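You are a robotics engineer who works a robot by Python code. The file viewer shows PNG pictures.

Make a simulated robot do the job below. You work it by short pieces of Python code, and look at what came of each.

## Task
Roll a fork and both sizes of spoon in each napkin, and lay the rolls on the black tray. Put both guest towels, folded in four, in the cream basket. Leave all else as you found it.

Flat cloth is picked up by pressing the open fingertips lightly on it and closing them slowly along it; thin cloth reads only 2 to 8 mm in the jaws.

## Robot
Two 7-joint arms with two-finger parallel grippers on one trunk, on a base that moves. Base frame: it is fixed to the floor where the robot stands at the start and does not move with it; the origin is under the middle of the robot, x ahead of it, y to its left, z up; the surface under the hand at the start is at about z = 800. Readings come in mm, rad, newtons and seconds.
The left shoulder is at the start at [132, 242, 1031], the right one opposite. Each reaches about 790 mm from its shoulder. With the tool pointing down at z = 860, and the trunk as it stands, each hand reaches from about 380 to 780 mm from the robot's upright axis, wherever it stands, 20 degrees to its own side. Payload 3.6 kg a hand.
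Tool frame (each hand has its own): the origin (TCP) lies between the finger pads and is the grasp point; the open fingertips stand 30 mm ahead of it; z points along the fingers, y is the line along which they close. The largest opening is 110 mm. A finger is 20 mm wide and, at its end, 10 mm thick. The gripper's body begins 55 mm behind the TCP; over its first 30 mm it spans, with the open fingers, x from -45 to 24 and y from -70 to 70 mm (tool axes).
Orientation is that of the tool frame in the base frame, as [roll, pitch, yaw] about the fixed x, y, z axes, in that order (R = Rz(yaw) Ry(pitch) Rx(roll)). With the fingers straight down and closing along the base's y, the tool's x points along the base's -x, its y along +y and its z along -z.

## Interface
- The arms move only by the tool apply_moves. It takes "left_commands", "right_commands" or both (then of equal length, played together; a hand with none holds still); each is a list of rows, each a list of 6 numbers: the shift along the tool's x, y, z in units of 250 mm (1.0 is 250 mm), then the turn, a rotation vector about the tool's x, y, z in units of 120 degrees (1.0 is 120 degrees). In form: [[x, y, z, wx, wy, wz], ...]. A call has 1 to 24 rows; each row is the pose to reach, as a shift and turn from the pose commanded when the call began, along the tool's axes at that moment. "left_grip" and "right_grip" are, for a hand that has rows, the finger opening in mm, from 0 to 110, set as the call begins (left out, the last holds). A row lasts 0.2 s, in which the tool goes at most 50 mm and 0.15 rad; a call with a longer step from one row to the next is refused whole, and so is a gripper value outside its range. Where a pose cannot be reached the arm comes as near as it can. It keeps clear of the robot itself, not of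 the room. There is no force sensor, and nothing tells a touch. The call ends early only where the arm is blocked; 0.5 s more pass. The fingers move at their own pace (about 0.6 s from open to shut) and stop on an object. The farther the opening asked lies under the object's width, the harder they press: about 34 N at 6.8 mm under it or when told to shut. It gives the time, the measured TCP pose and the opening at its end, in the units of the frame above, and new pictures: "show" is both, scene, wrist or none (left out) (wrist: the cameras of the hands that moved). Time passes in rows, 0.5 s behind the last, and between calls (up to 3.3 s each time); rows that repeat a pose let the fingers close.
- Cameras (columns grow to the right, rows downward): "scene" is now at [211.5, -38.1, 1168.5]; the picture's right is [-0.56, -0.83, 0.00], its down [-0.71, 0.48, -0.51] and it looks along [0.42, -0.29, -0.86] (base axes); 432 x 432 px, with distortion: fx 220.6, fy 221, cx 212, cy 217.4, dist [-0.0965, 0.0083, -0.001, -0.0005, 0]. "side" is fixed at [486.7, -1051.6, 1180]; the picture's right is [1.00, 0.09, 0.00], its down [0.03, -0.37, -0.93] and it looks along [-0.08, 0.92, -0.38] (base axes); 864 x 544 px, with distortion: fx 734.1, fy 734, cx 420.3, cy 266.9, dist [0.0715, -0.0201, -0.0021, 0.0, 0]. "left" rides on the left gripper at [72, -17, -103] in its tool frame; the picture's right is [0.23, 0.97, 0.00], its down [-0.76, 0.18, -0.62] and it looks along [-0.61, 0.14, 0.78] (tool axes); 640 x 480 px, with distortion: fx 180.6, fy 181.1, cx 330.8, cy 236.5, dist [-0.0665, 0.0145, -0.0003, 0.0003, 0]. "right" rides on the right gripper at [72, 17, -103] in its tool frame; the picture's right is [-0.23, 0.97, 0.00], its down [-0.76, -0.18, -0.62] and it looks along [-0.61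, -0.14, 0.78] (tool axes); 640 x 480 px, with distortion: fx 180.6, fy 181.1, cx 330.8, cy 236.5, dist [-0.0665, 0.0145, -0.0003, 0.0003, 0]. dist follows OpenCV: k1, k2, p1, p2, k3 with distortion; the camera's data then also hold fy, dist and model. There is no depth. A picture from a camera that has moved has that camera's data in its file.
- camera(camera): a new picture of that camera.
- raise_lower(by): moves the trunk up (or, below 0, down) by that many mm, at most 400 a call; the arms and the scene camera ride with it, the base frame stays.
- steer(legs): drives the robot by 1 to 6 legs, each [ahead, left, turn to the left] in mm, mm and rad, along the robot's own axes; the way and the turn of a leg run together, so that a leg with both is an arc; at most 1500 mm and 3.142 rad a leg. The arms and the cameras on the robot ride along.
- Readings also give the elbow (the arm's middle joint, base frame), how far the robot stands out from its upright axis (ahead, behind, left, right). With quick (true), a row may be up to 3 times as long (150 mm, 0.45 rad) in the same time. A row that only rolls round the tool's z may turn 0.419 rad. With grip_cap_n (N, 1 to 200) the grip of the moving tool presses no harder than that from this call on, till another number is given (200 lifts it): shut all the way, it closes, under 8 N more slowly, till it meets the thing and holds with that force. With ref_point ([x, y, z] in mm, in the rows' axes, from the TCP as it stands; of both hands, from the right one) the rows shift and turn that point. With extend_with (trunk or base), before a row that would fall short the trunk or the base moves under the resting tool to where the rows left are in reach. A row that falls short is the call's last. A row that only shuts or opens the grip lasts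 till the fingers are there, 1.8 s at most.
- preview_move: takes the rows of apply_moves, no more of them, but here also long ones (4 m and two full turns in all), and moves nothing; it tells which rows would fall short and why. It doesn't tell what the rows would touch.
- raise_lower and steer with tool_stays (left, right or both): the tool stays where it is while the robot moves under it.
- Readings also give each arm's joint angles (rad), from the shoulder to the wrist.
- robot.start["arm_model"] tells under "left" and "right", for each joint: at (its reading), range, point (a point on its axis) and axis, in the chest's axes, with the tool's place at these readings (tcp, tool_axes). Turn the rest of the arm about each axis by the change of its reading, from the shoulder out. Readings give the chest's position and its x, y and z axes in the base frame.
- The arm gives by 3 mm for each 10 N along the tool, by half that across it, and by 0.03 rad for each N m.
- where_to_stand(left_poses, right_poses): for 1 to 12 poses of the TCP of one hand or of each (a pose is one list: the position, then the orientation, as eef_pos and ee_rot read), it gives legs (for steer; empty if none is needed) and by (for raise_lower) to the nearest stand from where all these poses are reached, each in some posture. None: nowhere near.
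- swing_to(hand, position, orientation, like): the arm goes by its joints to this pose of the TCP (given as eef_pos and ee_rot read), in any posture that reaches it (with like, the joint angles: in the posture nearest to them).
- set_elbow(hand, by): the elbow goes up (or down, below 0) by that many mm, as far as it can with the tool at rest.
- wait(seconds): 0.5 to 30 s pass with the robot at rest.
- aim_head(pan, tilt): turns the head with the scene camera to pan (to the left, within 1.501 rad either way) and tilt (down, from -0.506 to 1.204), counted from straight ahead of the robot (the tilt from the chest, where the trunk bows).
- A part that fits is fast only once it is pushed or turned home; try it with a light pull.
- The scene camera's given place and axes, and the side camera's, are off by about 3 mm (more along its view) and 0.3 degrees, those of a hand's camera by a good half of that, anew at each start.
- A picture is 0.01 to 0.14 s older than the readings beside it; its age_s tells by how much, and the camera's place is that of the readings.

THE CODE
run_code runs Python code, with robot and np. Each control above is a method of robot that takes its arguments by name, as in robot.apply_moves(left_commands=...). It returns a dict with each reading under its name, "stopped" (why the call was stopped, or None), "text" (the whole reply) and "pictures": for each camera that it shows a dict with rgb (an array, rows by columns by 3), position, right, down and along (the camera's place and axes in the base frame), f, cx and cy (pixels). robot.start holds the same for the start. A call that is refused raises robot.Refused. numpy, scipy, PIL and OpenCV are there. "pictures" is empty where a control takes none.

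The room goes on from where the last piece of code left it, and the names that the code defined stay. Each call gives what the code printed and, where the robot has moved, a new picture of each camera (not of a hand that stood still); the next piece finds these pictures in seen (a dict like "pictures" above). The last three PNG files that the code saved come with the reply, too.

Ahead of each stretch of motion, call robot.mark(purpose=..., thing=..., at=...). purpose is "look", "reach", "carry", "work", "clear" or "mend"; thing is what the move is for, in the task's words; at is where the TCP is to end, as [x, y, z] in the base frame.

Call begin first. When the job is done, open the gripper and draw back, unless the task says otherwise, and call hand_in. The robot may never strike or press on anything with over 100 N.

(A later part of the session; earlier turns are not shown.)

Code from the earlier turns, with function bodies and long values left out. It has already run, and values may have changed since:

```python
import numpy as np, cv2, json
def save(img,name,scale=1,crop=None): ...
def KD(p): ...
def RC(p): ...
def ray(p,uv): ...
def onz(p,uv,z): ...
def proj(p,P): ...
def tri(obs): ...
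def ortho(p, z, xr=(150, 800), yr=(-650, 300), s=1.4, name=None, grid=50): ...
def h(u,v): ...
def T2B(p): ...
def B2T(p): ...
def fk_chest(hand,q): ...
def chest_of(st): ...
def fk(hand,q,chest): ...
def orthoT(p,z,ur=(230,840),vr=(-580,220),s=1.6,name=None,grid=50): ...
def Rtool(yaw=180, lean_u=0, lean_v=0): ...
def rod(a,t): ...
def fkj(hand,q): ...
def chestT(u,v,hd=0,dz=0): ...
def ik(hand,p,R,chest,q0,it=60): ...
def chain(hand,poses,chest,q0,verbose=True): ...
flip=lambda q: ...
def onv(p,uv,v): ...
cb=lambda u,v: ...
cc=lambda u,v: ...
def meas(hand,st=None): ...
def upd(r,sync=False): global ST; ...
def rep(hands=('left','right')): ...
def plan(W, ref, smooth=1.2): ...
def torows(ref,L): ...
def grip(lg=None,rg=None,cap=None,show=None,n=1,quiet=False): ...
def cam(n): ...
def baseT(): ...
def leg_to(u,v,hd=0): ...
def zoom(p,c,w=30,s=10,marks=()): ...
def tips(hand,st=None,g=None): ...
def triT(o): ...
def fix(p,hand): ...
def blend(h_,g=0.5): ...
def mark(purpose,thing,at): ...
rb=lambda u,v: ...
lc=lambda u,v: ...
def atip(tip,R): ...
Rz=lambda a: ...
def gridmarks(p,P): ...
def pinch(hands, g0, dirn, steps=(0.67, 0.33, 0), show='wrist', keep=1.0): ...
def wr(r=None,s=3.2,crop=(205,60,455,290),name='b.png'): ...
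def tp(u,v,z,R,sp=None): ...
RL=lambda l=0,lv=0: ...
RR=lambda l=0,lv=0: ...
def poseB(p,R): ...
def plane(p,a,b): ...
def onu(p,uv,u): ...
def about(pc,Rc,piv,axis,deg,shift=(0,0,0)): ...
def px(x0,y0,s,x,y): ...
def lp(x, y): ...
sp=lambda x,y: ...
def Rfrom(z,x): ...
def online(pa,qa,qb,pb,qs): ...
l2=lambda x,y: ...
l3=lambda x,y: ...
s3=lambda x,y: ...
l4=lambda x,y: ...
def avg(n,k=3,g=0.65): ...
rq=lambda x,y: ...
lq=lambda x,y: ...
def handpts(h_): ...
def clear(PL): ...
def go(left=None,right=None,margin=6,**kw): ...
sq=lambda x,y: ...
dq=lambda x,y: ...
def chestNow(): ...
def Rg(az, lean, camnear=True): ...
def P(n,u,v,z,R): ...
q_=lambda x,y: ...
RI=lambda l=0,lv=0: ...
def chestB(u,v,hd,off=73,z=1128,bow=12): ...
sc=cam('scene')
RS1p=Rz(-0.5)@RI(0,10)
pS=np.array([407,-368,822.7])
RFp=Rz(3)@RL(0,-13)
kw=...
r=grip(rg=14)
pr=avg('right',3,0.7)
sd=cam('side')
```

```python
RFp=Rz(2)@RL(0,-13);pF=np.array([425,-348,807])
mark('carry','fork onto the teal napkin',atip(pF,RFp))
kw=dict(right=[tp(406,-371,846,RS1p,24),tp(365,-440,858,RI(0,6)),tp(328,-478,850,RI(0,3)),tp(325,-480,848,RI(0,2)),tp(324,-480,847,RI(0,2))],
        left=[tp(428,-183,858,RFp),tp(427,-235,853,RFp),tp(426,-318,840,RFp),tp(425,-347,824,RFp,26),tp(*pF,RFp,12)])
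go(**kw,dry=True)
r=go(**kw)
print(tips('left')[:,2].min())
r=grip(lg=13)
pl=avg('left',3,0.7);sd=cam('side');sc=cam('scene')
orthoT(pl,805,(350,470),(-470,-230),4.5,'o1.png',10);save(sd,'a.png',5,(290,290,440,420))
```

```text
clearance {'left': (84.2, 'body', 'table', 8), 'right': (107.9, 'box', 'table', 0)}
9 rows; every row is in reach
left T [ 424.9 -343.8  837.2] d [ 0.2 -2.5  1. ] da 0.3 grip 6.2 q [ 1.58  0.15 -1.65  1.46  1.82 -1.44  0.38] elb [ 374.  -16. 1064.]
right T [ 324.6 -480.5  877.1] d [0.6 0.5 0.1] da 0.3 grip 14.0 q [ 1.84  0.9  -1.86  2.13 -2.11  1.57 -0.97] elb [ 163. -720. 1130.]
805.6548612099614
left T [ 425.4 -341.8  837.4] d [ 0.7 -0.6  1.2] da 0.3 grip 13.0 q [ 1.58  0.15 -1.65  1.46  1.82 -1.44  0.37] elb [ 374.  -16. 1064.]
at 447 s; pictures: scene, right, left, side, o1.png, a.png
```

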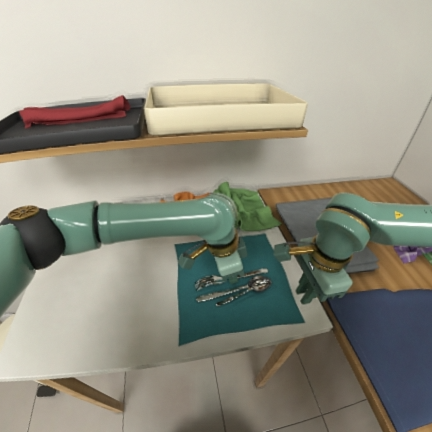

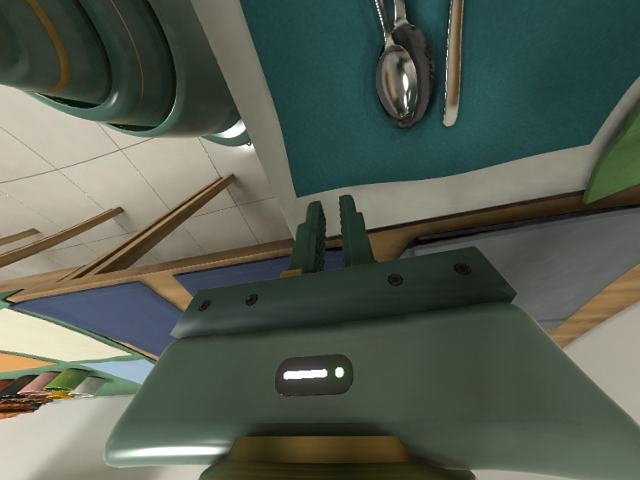

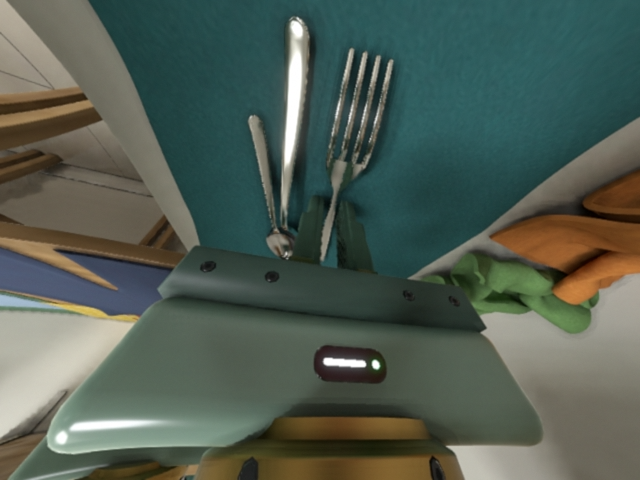

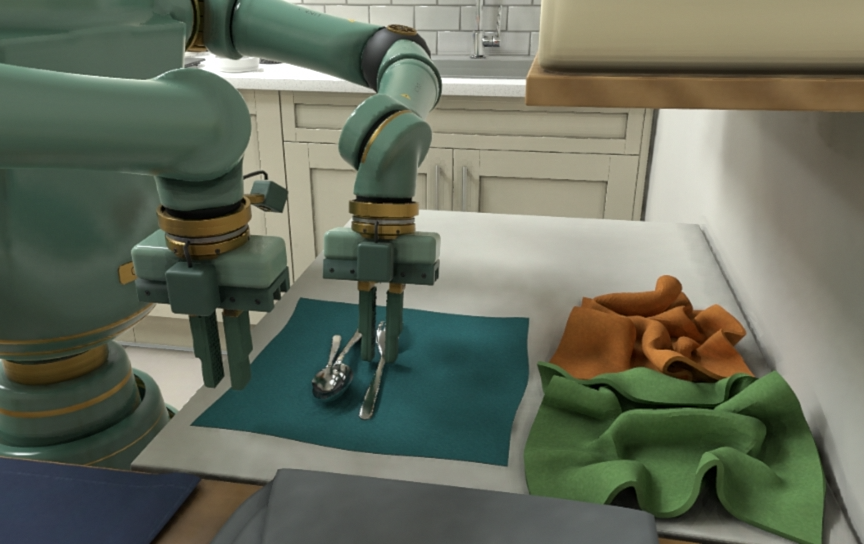

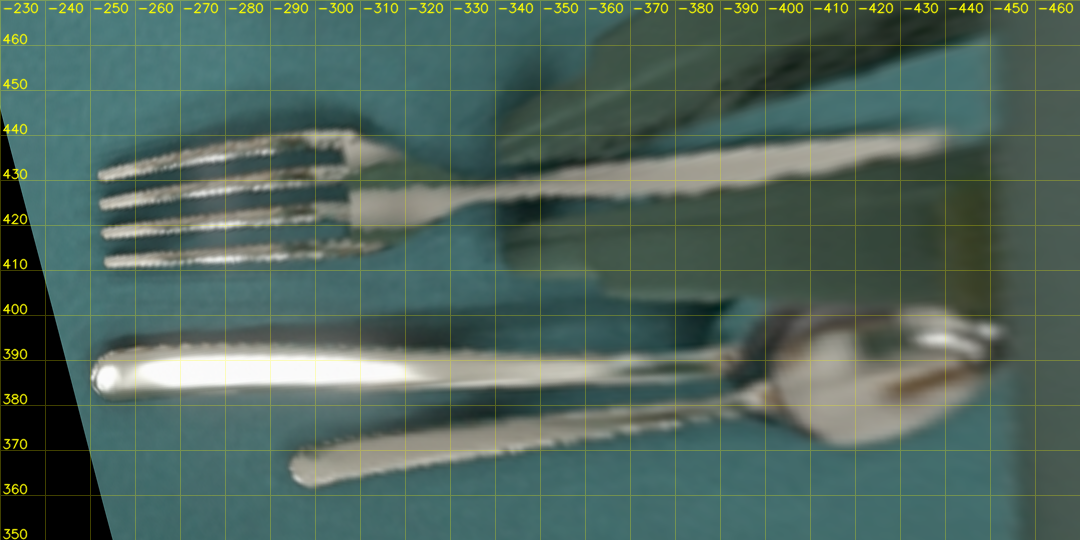

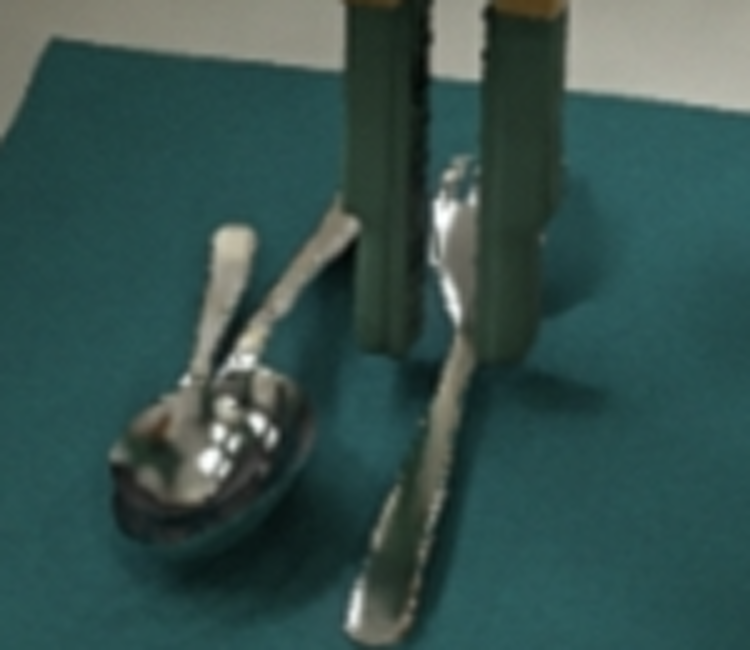

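```python
vL,vR=-260,-425
mark('reach','near edge of the teal napkin',(320,vR,830))
r=go(left=[tp(425,-346,826,RFp,18),tp(410,-325,848,RL(0,-10),30)],quiet=True)
kw=dict(left=[tp(350,-272,848,RL(0,-3)),tp(323,vL,826,RL(0)),tp(323,vL,811,RL(0),16)],
        right=[tp(322,-455,842,RI(0)),tp(320,vR,824,RI(0)),tp(320,vR,811,RI(0),16)],lg=41,rg=41,cap=25)
go(**kw,dry=True)
r=go(**kw)
pl=avg('left');pr=avg('right')
orthoT(pl,802,(260,460),(-350,-180),4,'o1.png',10);orthoT(pr,802,(260,460),(-510,-320),4,'o2.png',10);
```

```text
clearance {'left': (95.0, 'body', 'table', 4), 'right': (95.0, 'body', 'table', 4)}
5 rows; every row is in reach
left T [ 319.4 -260.7  841.1] d [-3.6 -0.7  0.1] da 0.3 grip 40.9 q [ 1.73  0.25 -1.83  1.96  1.89 -1.6   0.81] elb [ 383.   15. 1105.]
right T [ 319.7 -425.2  839.8] d [-0.3 -0.2 -1.2] da 0.3 grip 41.1 q [ 1.75  0.7  -1.87  2.12 -2.22  1.57 -0.75] elb [ 214. -680. 1111.]
at 449 s; pictures: scene, right, left, side, o1.png, o2.png
```

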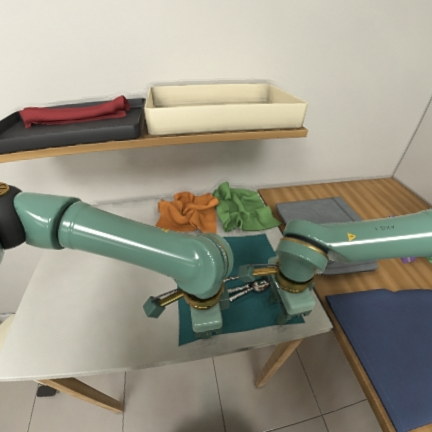

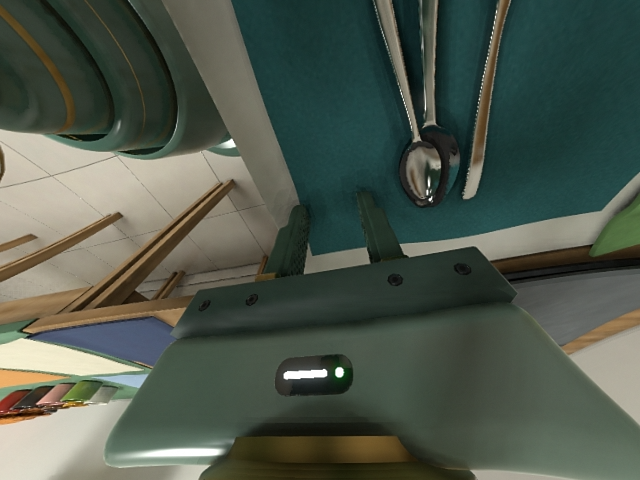

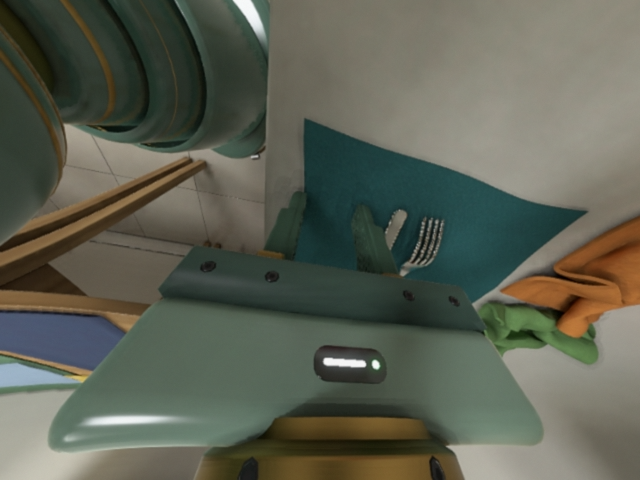

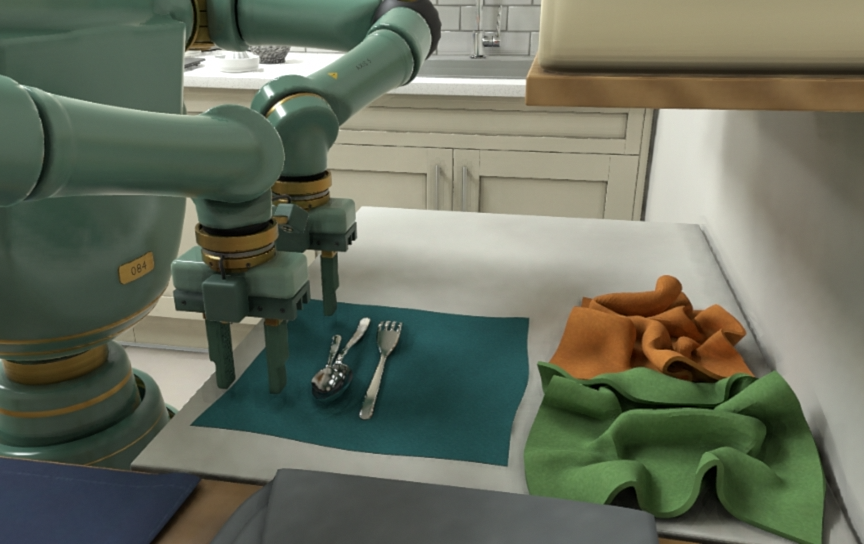

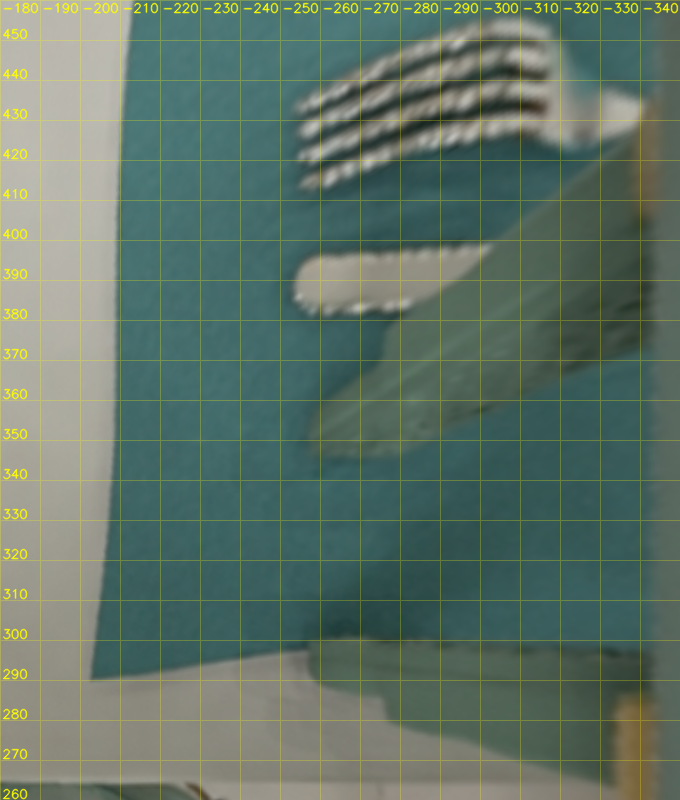

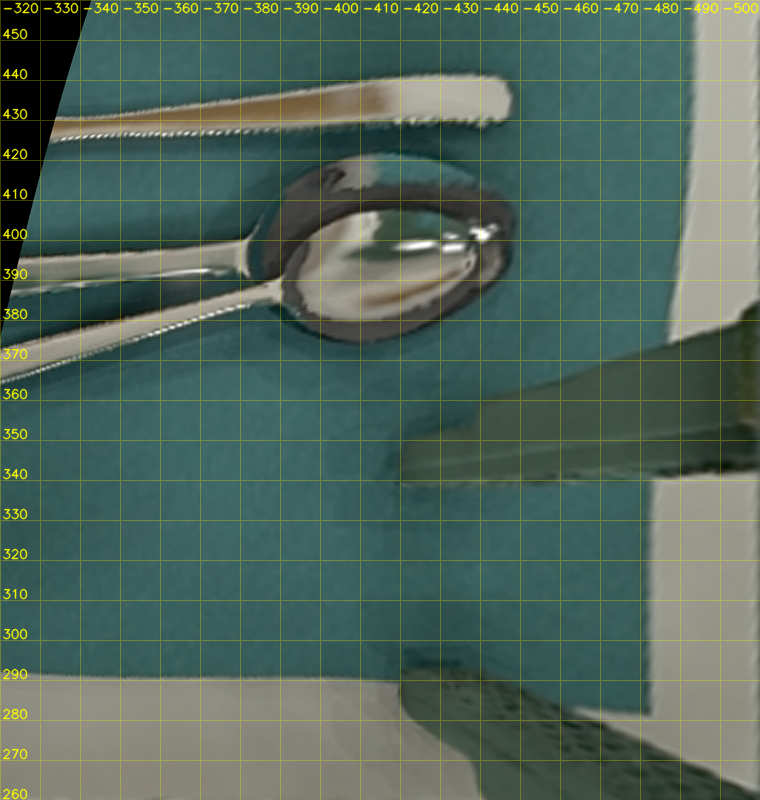

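```python
r=go(left=[tp(325,vL,799.3,RL(0),10)],right=[tp(319,vR,799.6,RI(0),10)])
r=pinch(('left','right'),41,(1,0,0),show=None)
pl=avg('left');pr=avg('right')
wr({'pictures':{'left':pl,'right':pr}},2.6,(175,40,485,290))
```

```text
left T [ 323.3 -260.8  831.8] d [-1.7 -0.8  2.5] da 0.2 grip 40.6 q [ 1.7   0.25 -1.84  1.93  1.87 -1.59  0.78] elb [ 382.   14. 1098.]
right T [ 320.1 -425.   831.3] d [ 1.1 -0.   1.7] da 0.4 grip 41.1 q [ 1.73  0.7  -1.88  2.11 -2.24  1.55 -0.76] elb [ 215. -678. 1106.]
left T [ 344.1 -259.4  831.6] d [0.6 0.6 2.3] da 0.3 grip 1.6 q [ 1.7   0.26 -1.83  1.87  1.89 -1.59  0.7 ] elb [ 382.   18. 1095.]
right T [ 336.5 -425.3  831.7] d [-1.  -0.3  2.1] da 0.5 grip 2.0 q [ 1.73  0.68 -1.87  2.04 -2.21  1.54 -0.81] elb [ 215. -672. 1108.]
at 453 s; pictures: scene, right, left, side, b.png
```

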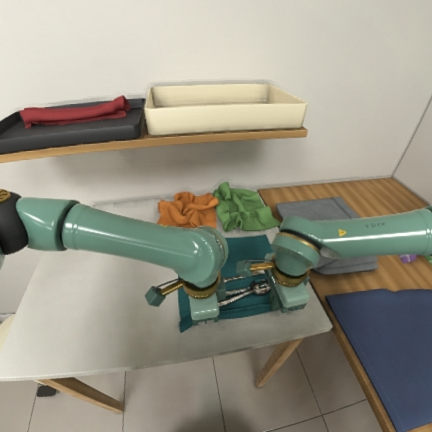

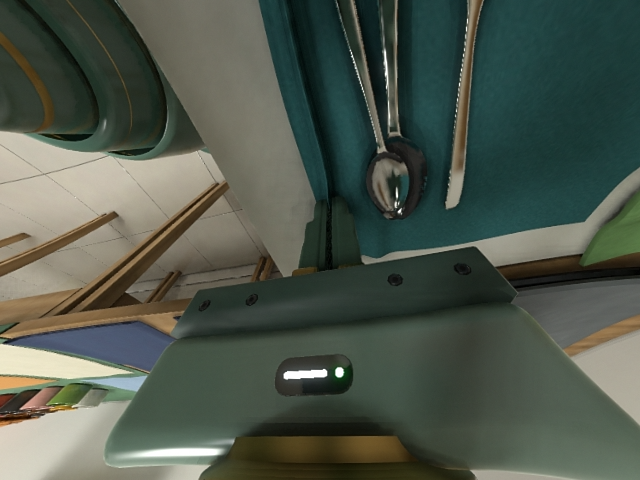

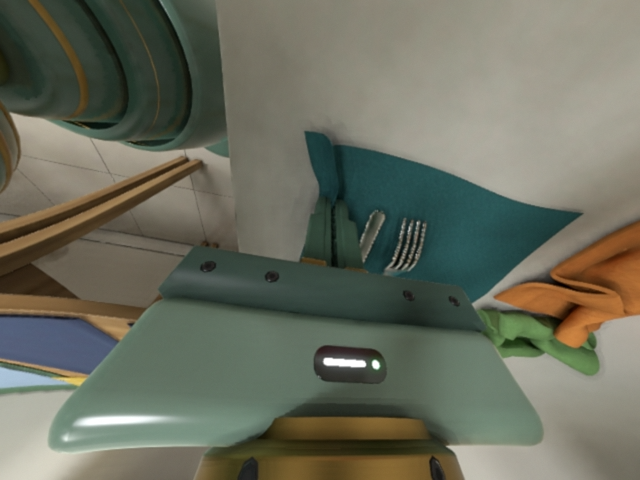

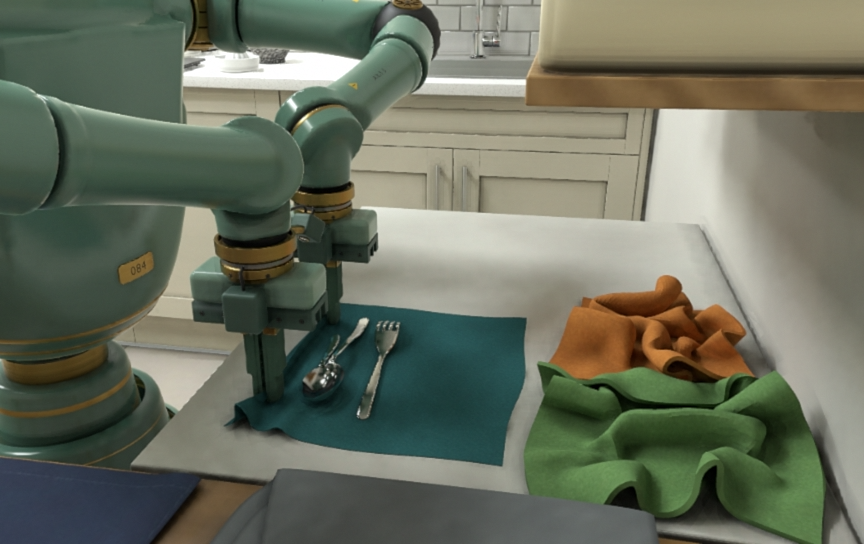

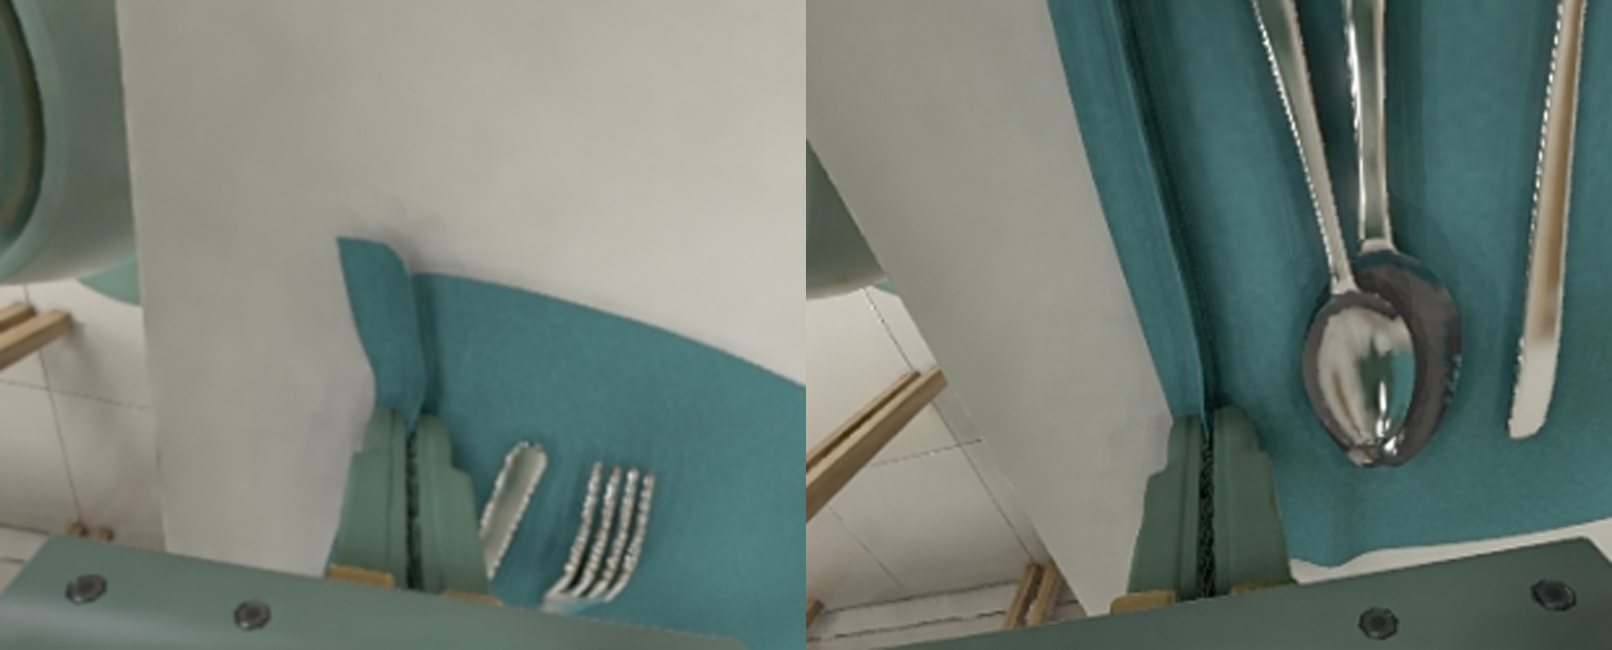

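```python
mark('work','roll the teal napkin',(428,vR,872))
A=[(343,826,0,22),(360,846,-8,22),(387,853,-17,20),(414,847,-24,18)]
kw=dict(left=[tp(u+2,vL,z,RL(l),s) for u,z,l,s in A],right=[tp(u-1,vR,z,RI(l),s) for u,z,l,s in A])
go(**kw,dry=True)
r=go(**kw,contact=True)
pl=avg('left');pr=avg('right');sd=cam('side')
wr({'pictures':{'left':pl,'right':pr}},2.6,(175,40,485,290))
save(sd,'a.png',4,(270,280,540,480))
```

```text
clearance {'left': (31.0, 'wrist', 'shelf', 7), 'right': (33.3, 'wrist', 'shelf', 7)}
8 rows; every row is in reach
left T [ 428.6 -259.4  873.4] d [ 0.4  0.6 -1. ] da 0.3 grip 2.3 q [ 1.69  0.2  -1.7   1.24  2.54 -1.89  0.22] elb [ 382.   -3. 1095.]
right T [ 423.8 -426.8  872.8] d [-1.4 -1.8 -1.6] da 0.2 grip 2.1 q [ 1.82  0.34 -1.92  1.27 -1.78  1.93 -1.51] elb [ 273. -586. 1133.]
at 455 s; pictures: scene, right, left, side, b.png, a.png
```

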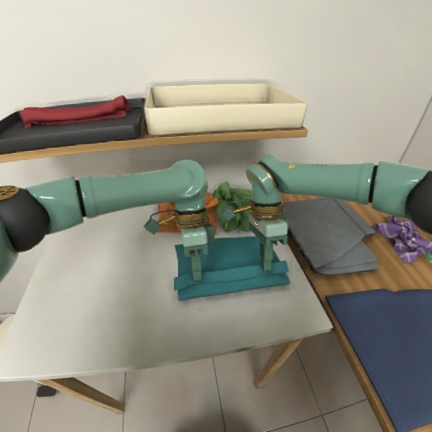

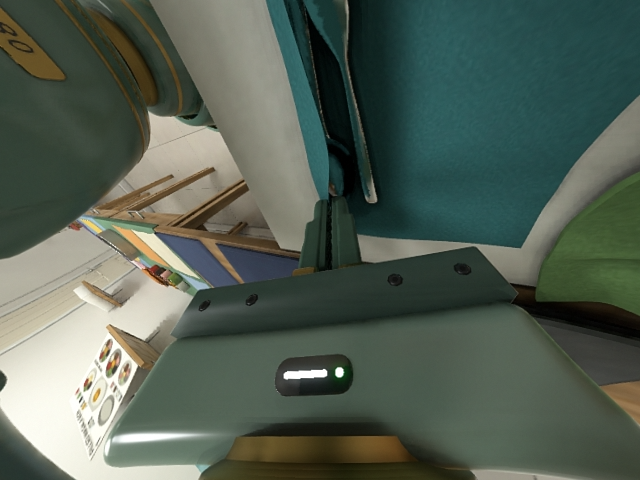

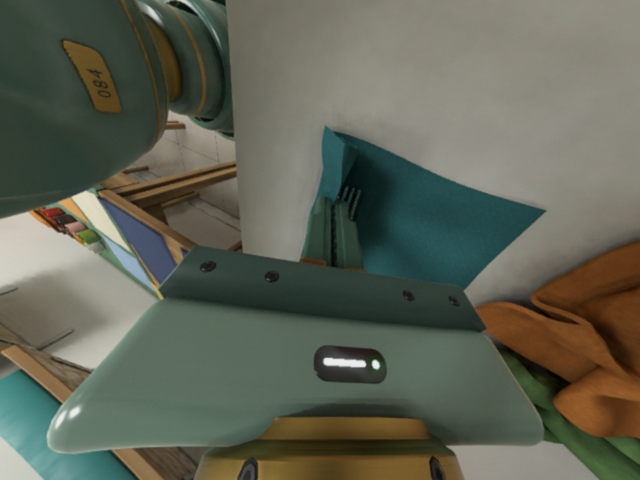

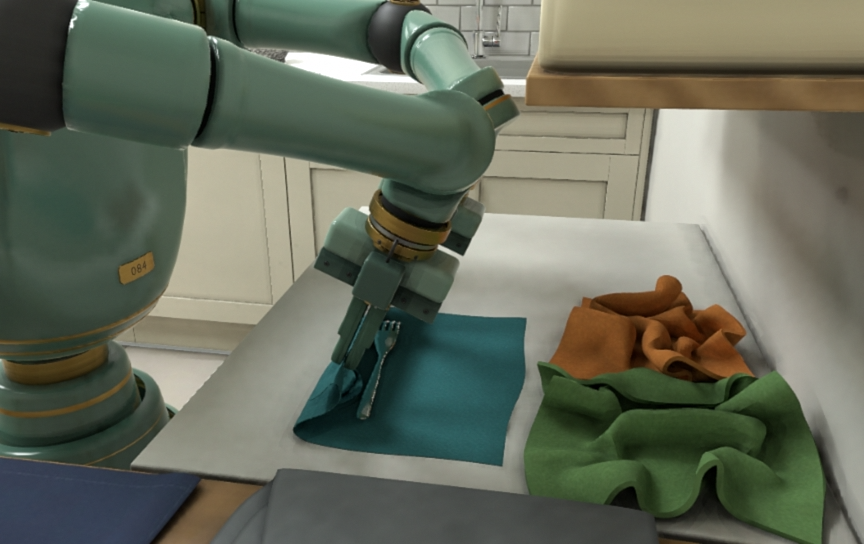

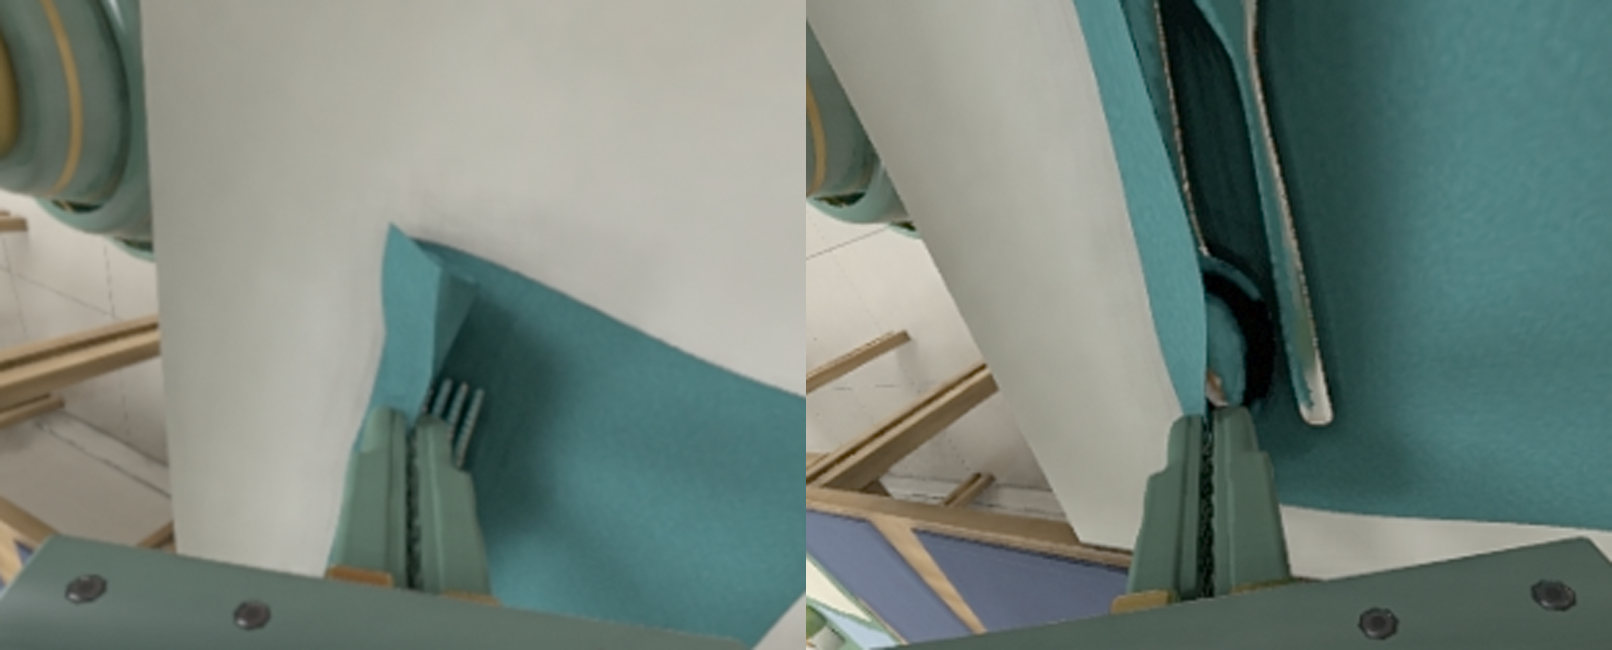

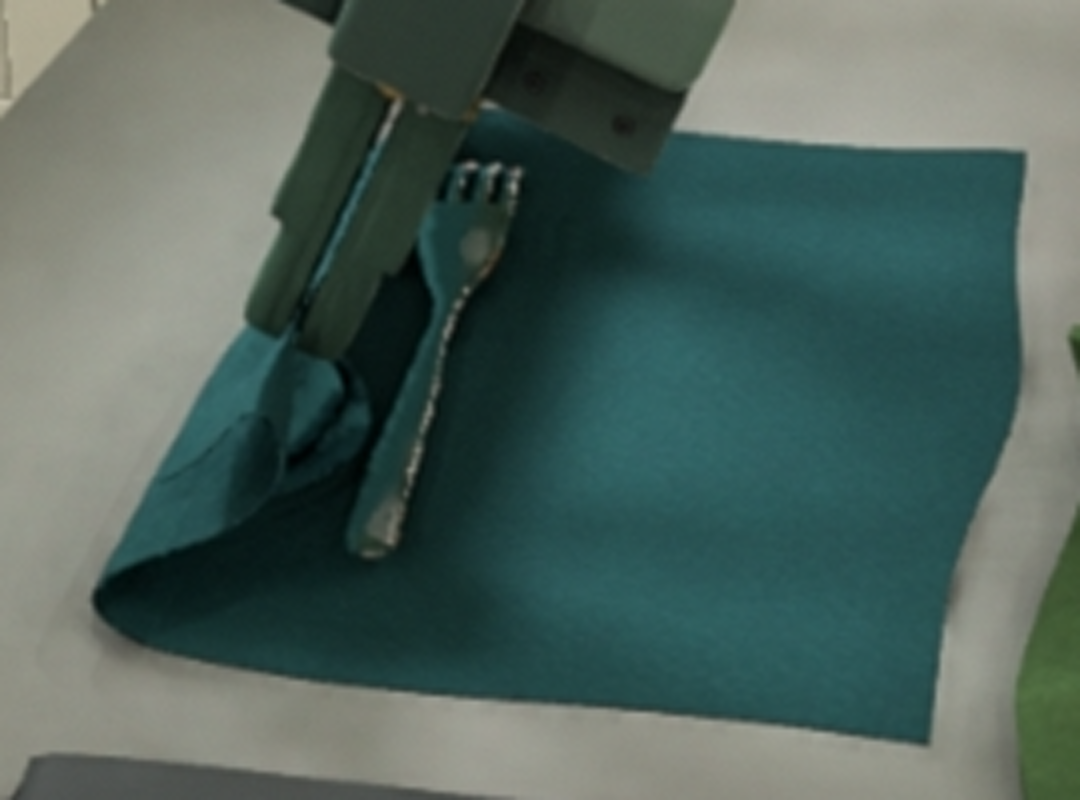

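```python
r=go(left=[tp(433,vL,839,RL(-25),14),tp(447,vL,828,RL(-24),12)],right=[tp(434,vR,839,RI(-25),14),tp(450,vR,828,RI(-24),12)],contact=True)
pl=avg('left');pr=avg('right');sd=cam('side')
wr({'pictures':{'left':pl,'right':pr}},2.6,(175,40,485,290))
save(sd,'a.png',4,(270,280,540,480))
```

```text
left T [ 459.6 -261.   854.1] d [ 0.4 -1.  -1.3] da 0.4 grip 2.3 q [ 1.65  0.12 -1.7   1.02  2.54 -1.95  0.11] elb [ 377.  -26. 1083.]
right T [ 461.7 -425.5  855.8] d [-0.5 -0.5  0.4] da 0.3 grip 2.1 q [ 1.77  0.2  -1.96  0.96 -1.77  1.96 -1.68] elb [ 290. -548. 1113.]
at 457 s; pictures: scene, right, left, side, b.png, a.png
```

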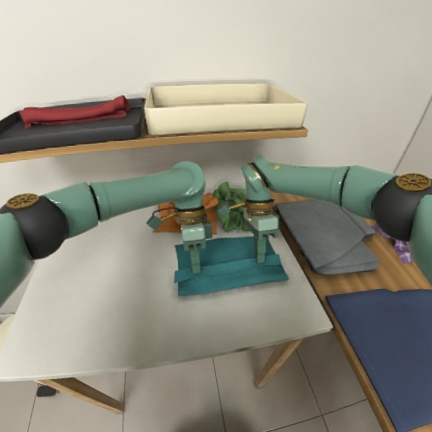

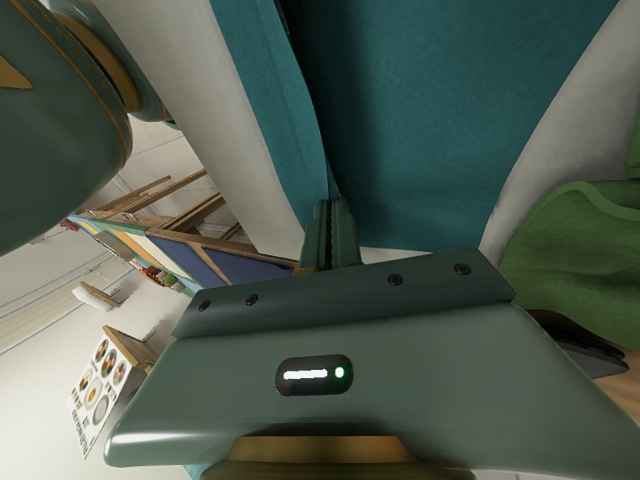

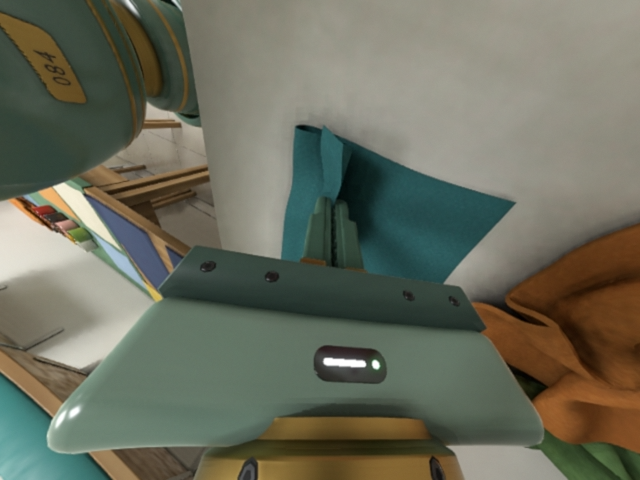

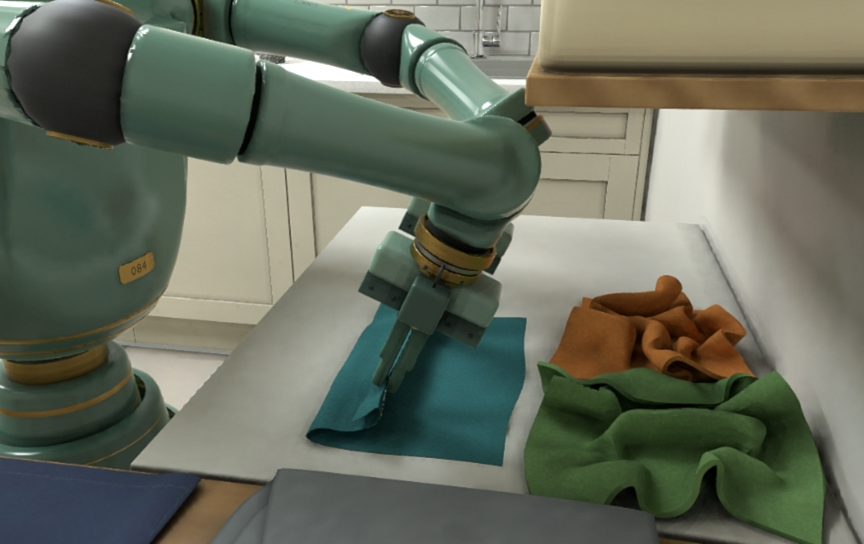

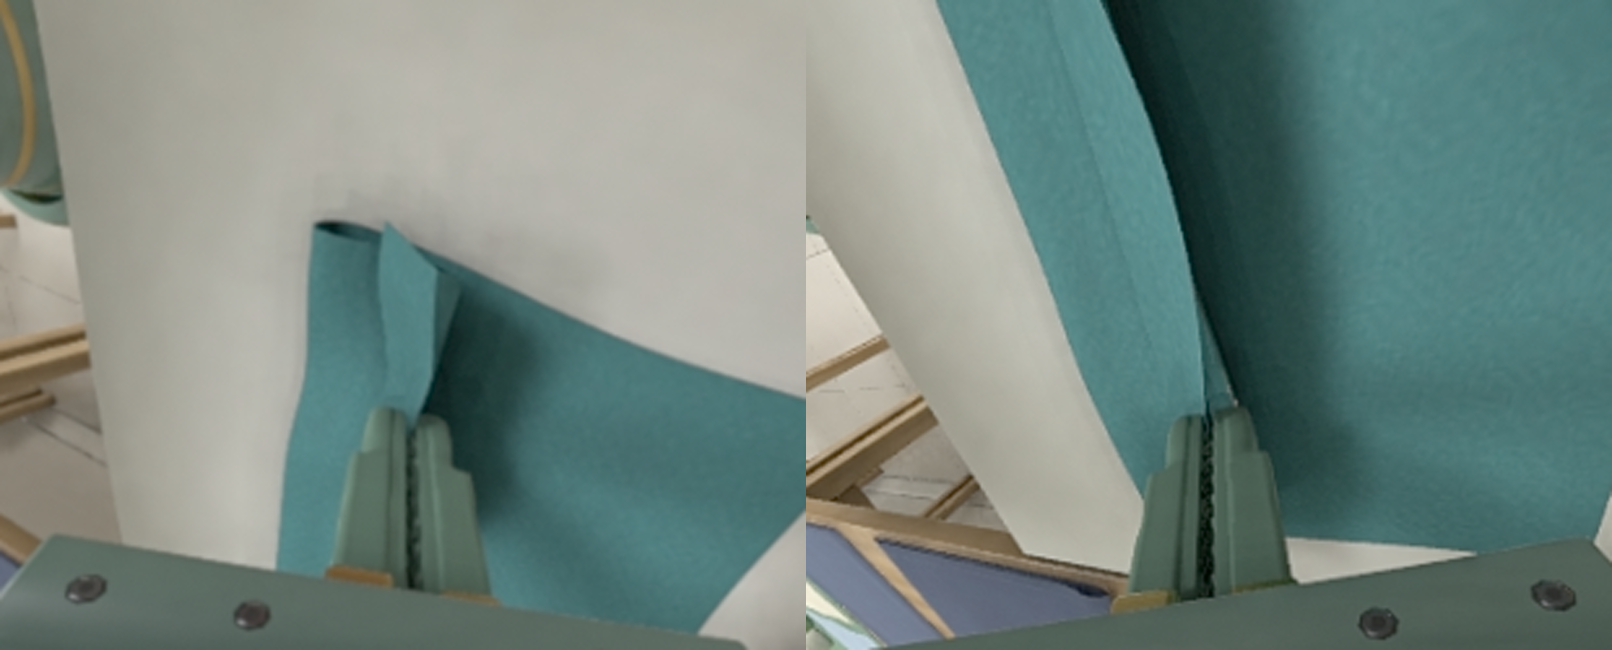

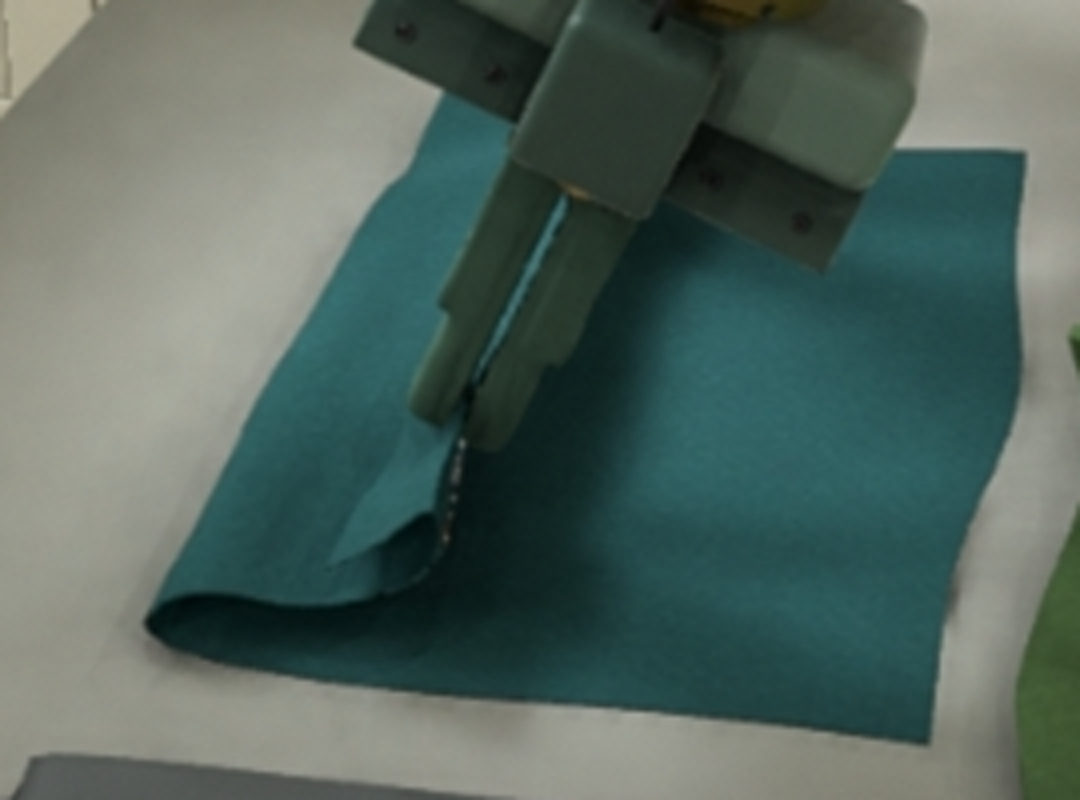

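```python
r=grip(16,16,quiet=True)
mark('reach','far edge of the teal napkin',(538,vR,830))
kw=dict(left=[tp(461,vL,834,RL(-20),18),tp(500,vL,828,RL(-8),30),tp(541,vL,812,RL(0),26)],right=[tp(463,vR,835,RI(-20),18),tp(500,vR,828,RI(-8),30),tp(537,vR,812,RI(0),26)],lg=41,rg=41)
go(**kw,dry=True)
r=go(**kw)
pl=avg('left');pr=avg('right');sd=cam('side')
orthoT(pl,802,(370,600),(-350,-180),4,'o1.png',10);orthoT(pr,802,(370,600),(-510,-320),4,'o2.png',10);
save(sd,'a.png',4,(270,280,540,480))
```

```text
clearance {'left': (14.9, 'wrist', 'shelf', 2), 'right': (14.2, 'wrist', 'shelf', 1)}
6 rows; every row is in reach
left T [ 541.6 -259.7  841.9] d [ 0.6  0.3 -0.1] da 0.1 grip 40.8 q [ 1.65  0.12 -1.68  1.    2.04 -1.67 -0.  ] elb [ 376.  -26. 1082.]
right T [ 537.5 -424.5  839.2] d [ 0.5  0.5 -2.8] da 0.1 grip 41.1 q [ 1.73  0.23 -1.85  0.98 -1.9   1.55 -1.45] elb [ 286. -555. 1102.]
at 460 s; pictures: scene, right, left, side, o1.png, o2.png, a.png
```

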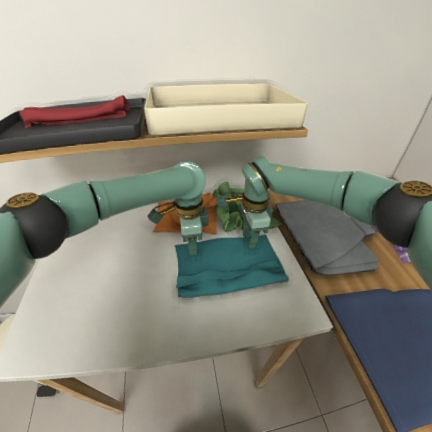

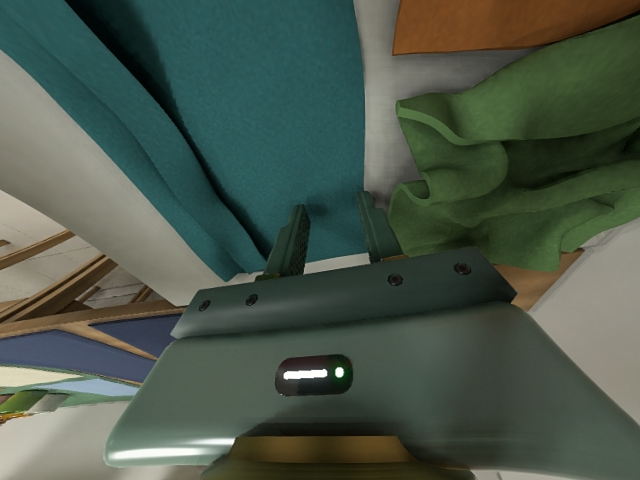

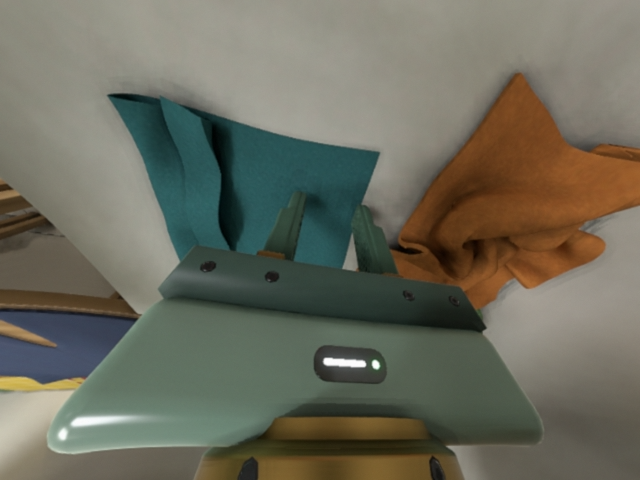

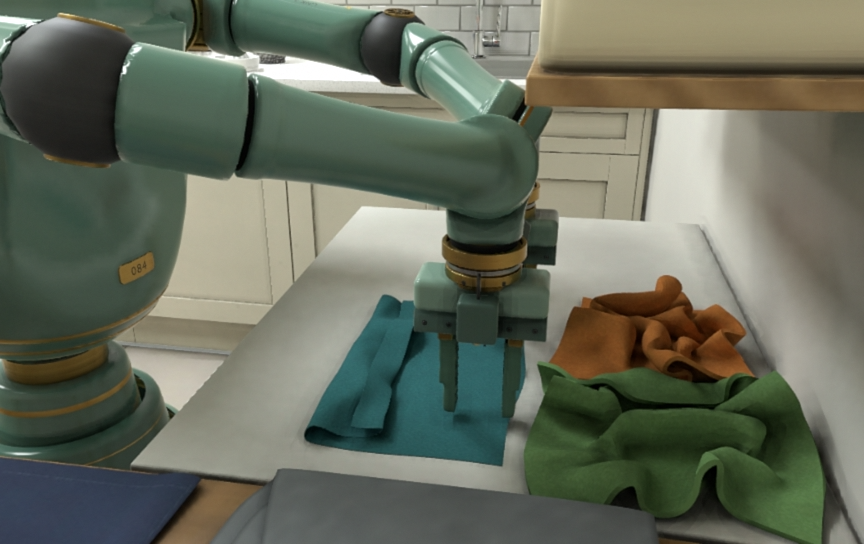

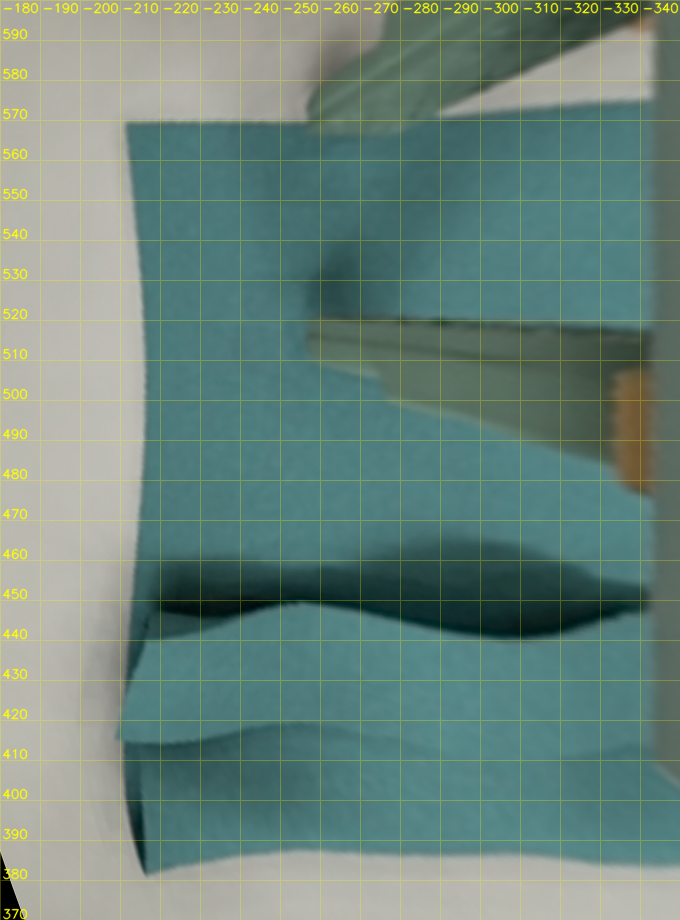

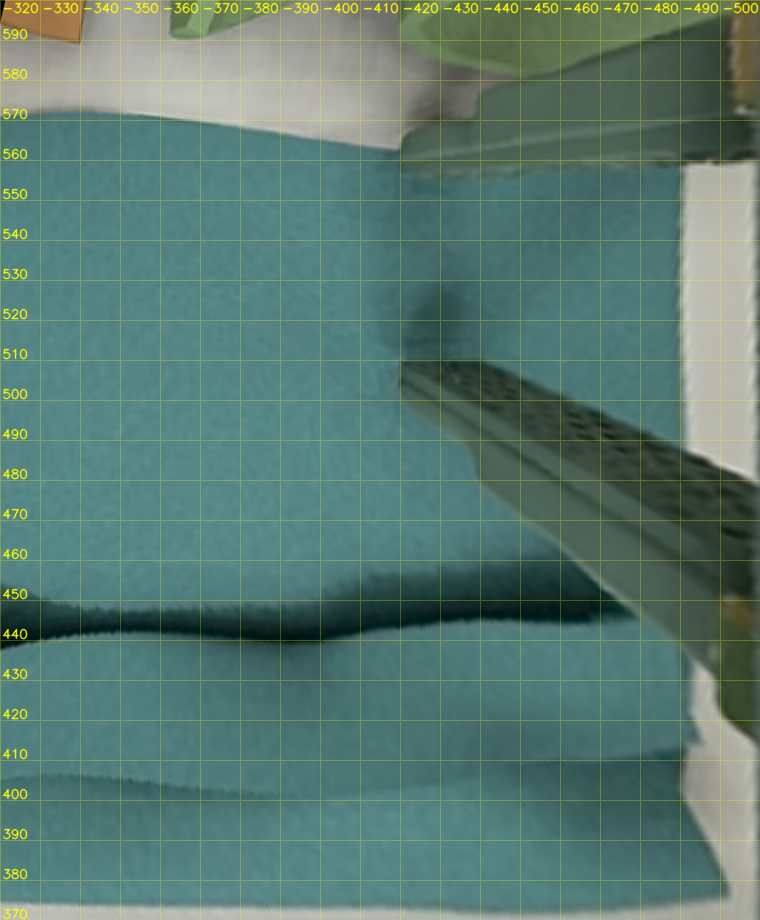

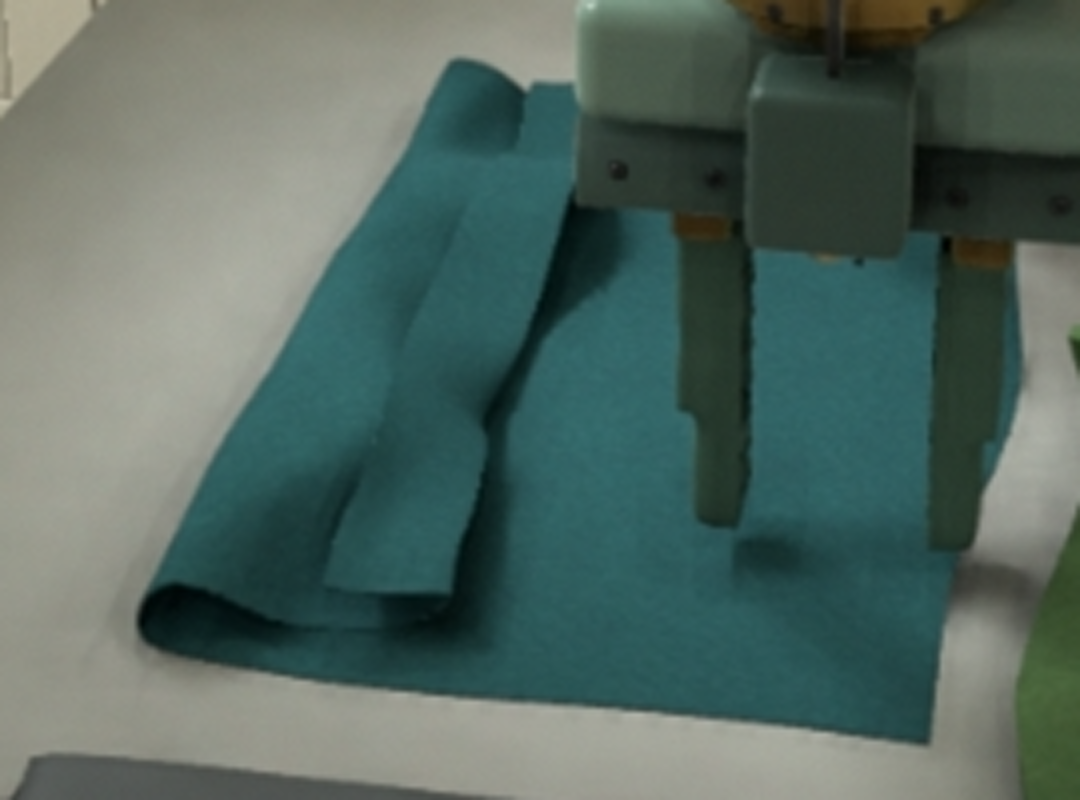

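```python
r=go(left=[tp(540,vL,799.3,RL(0),10)],right=[tp(536,vR,799.8,RI(0),10)])
r=pinch(('left','right'),41,(-1,0,0),show=None)
pl=avg('left');pr=avg('right')
wr({'pictures':{'left':pl,'right':pr}},2.6,(175,40,485,290))
```

```text
left T [ 539.5 -259.5  831.2] d [-0.5  0.5  1.9] da 0.1 grip 40.8 q [ 1.63  0.12 -1.69  1.    2.01 -1.65 -0.01] elb [ 375.  -27. 1077.]
right T [ 535.9 -425.5  831.5] d [-0.1 -0.5  1.7] da 0.3 grip 40.7 q [ 1.71  0.22 -1.85  0.98 -1.91  1.53 -1.44] elb [ 285. -552. 1098.]
left T [ 521.5 -259.1  832. ] d [-0.   0.9  2.7] da 0.3 grip 2.0 q [ 1.64  0.16 -1.7   1.13  2.   -1.64  0.07] elb [ 376.  -13. 1079.]
right T [ 515.1 -424.5  831.4] d [-2.4  0.5  1.6] da 0.4 grip 1.8 q [ 1.72  0.29 -1.86  1.14 -1.93  1.52 -1.34] elb [ 280. -573. 1103.]
at 463 s; pictures: scene, right, left, side, b.png
```

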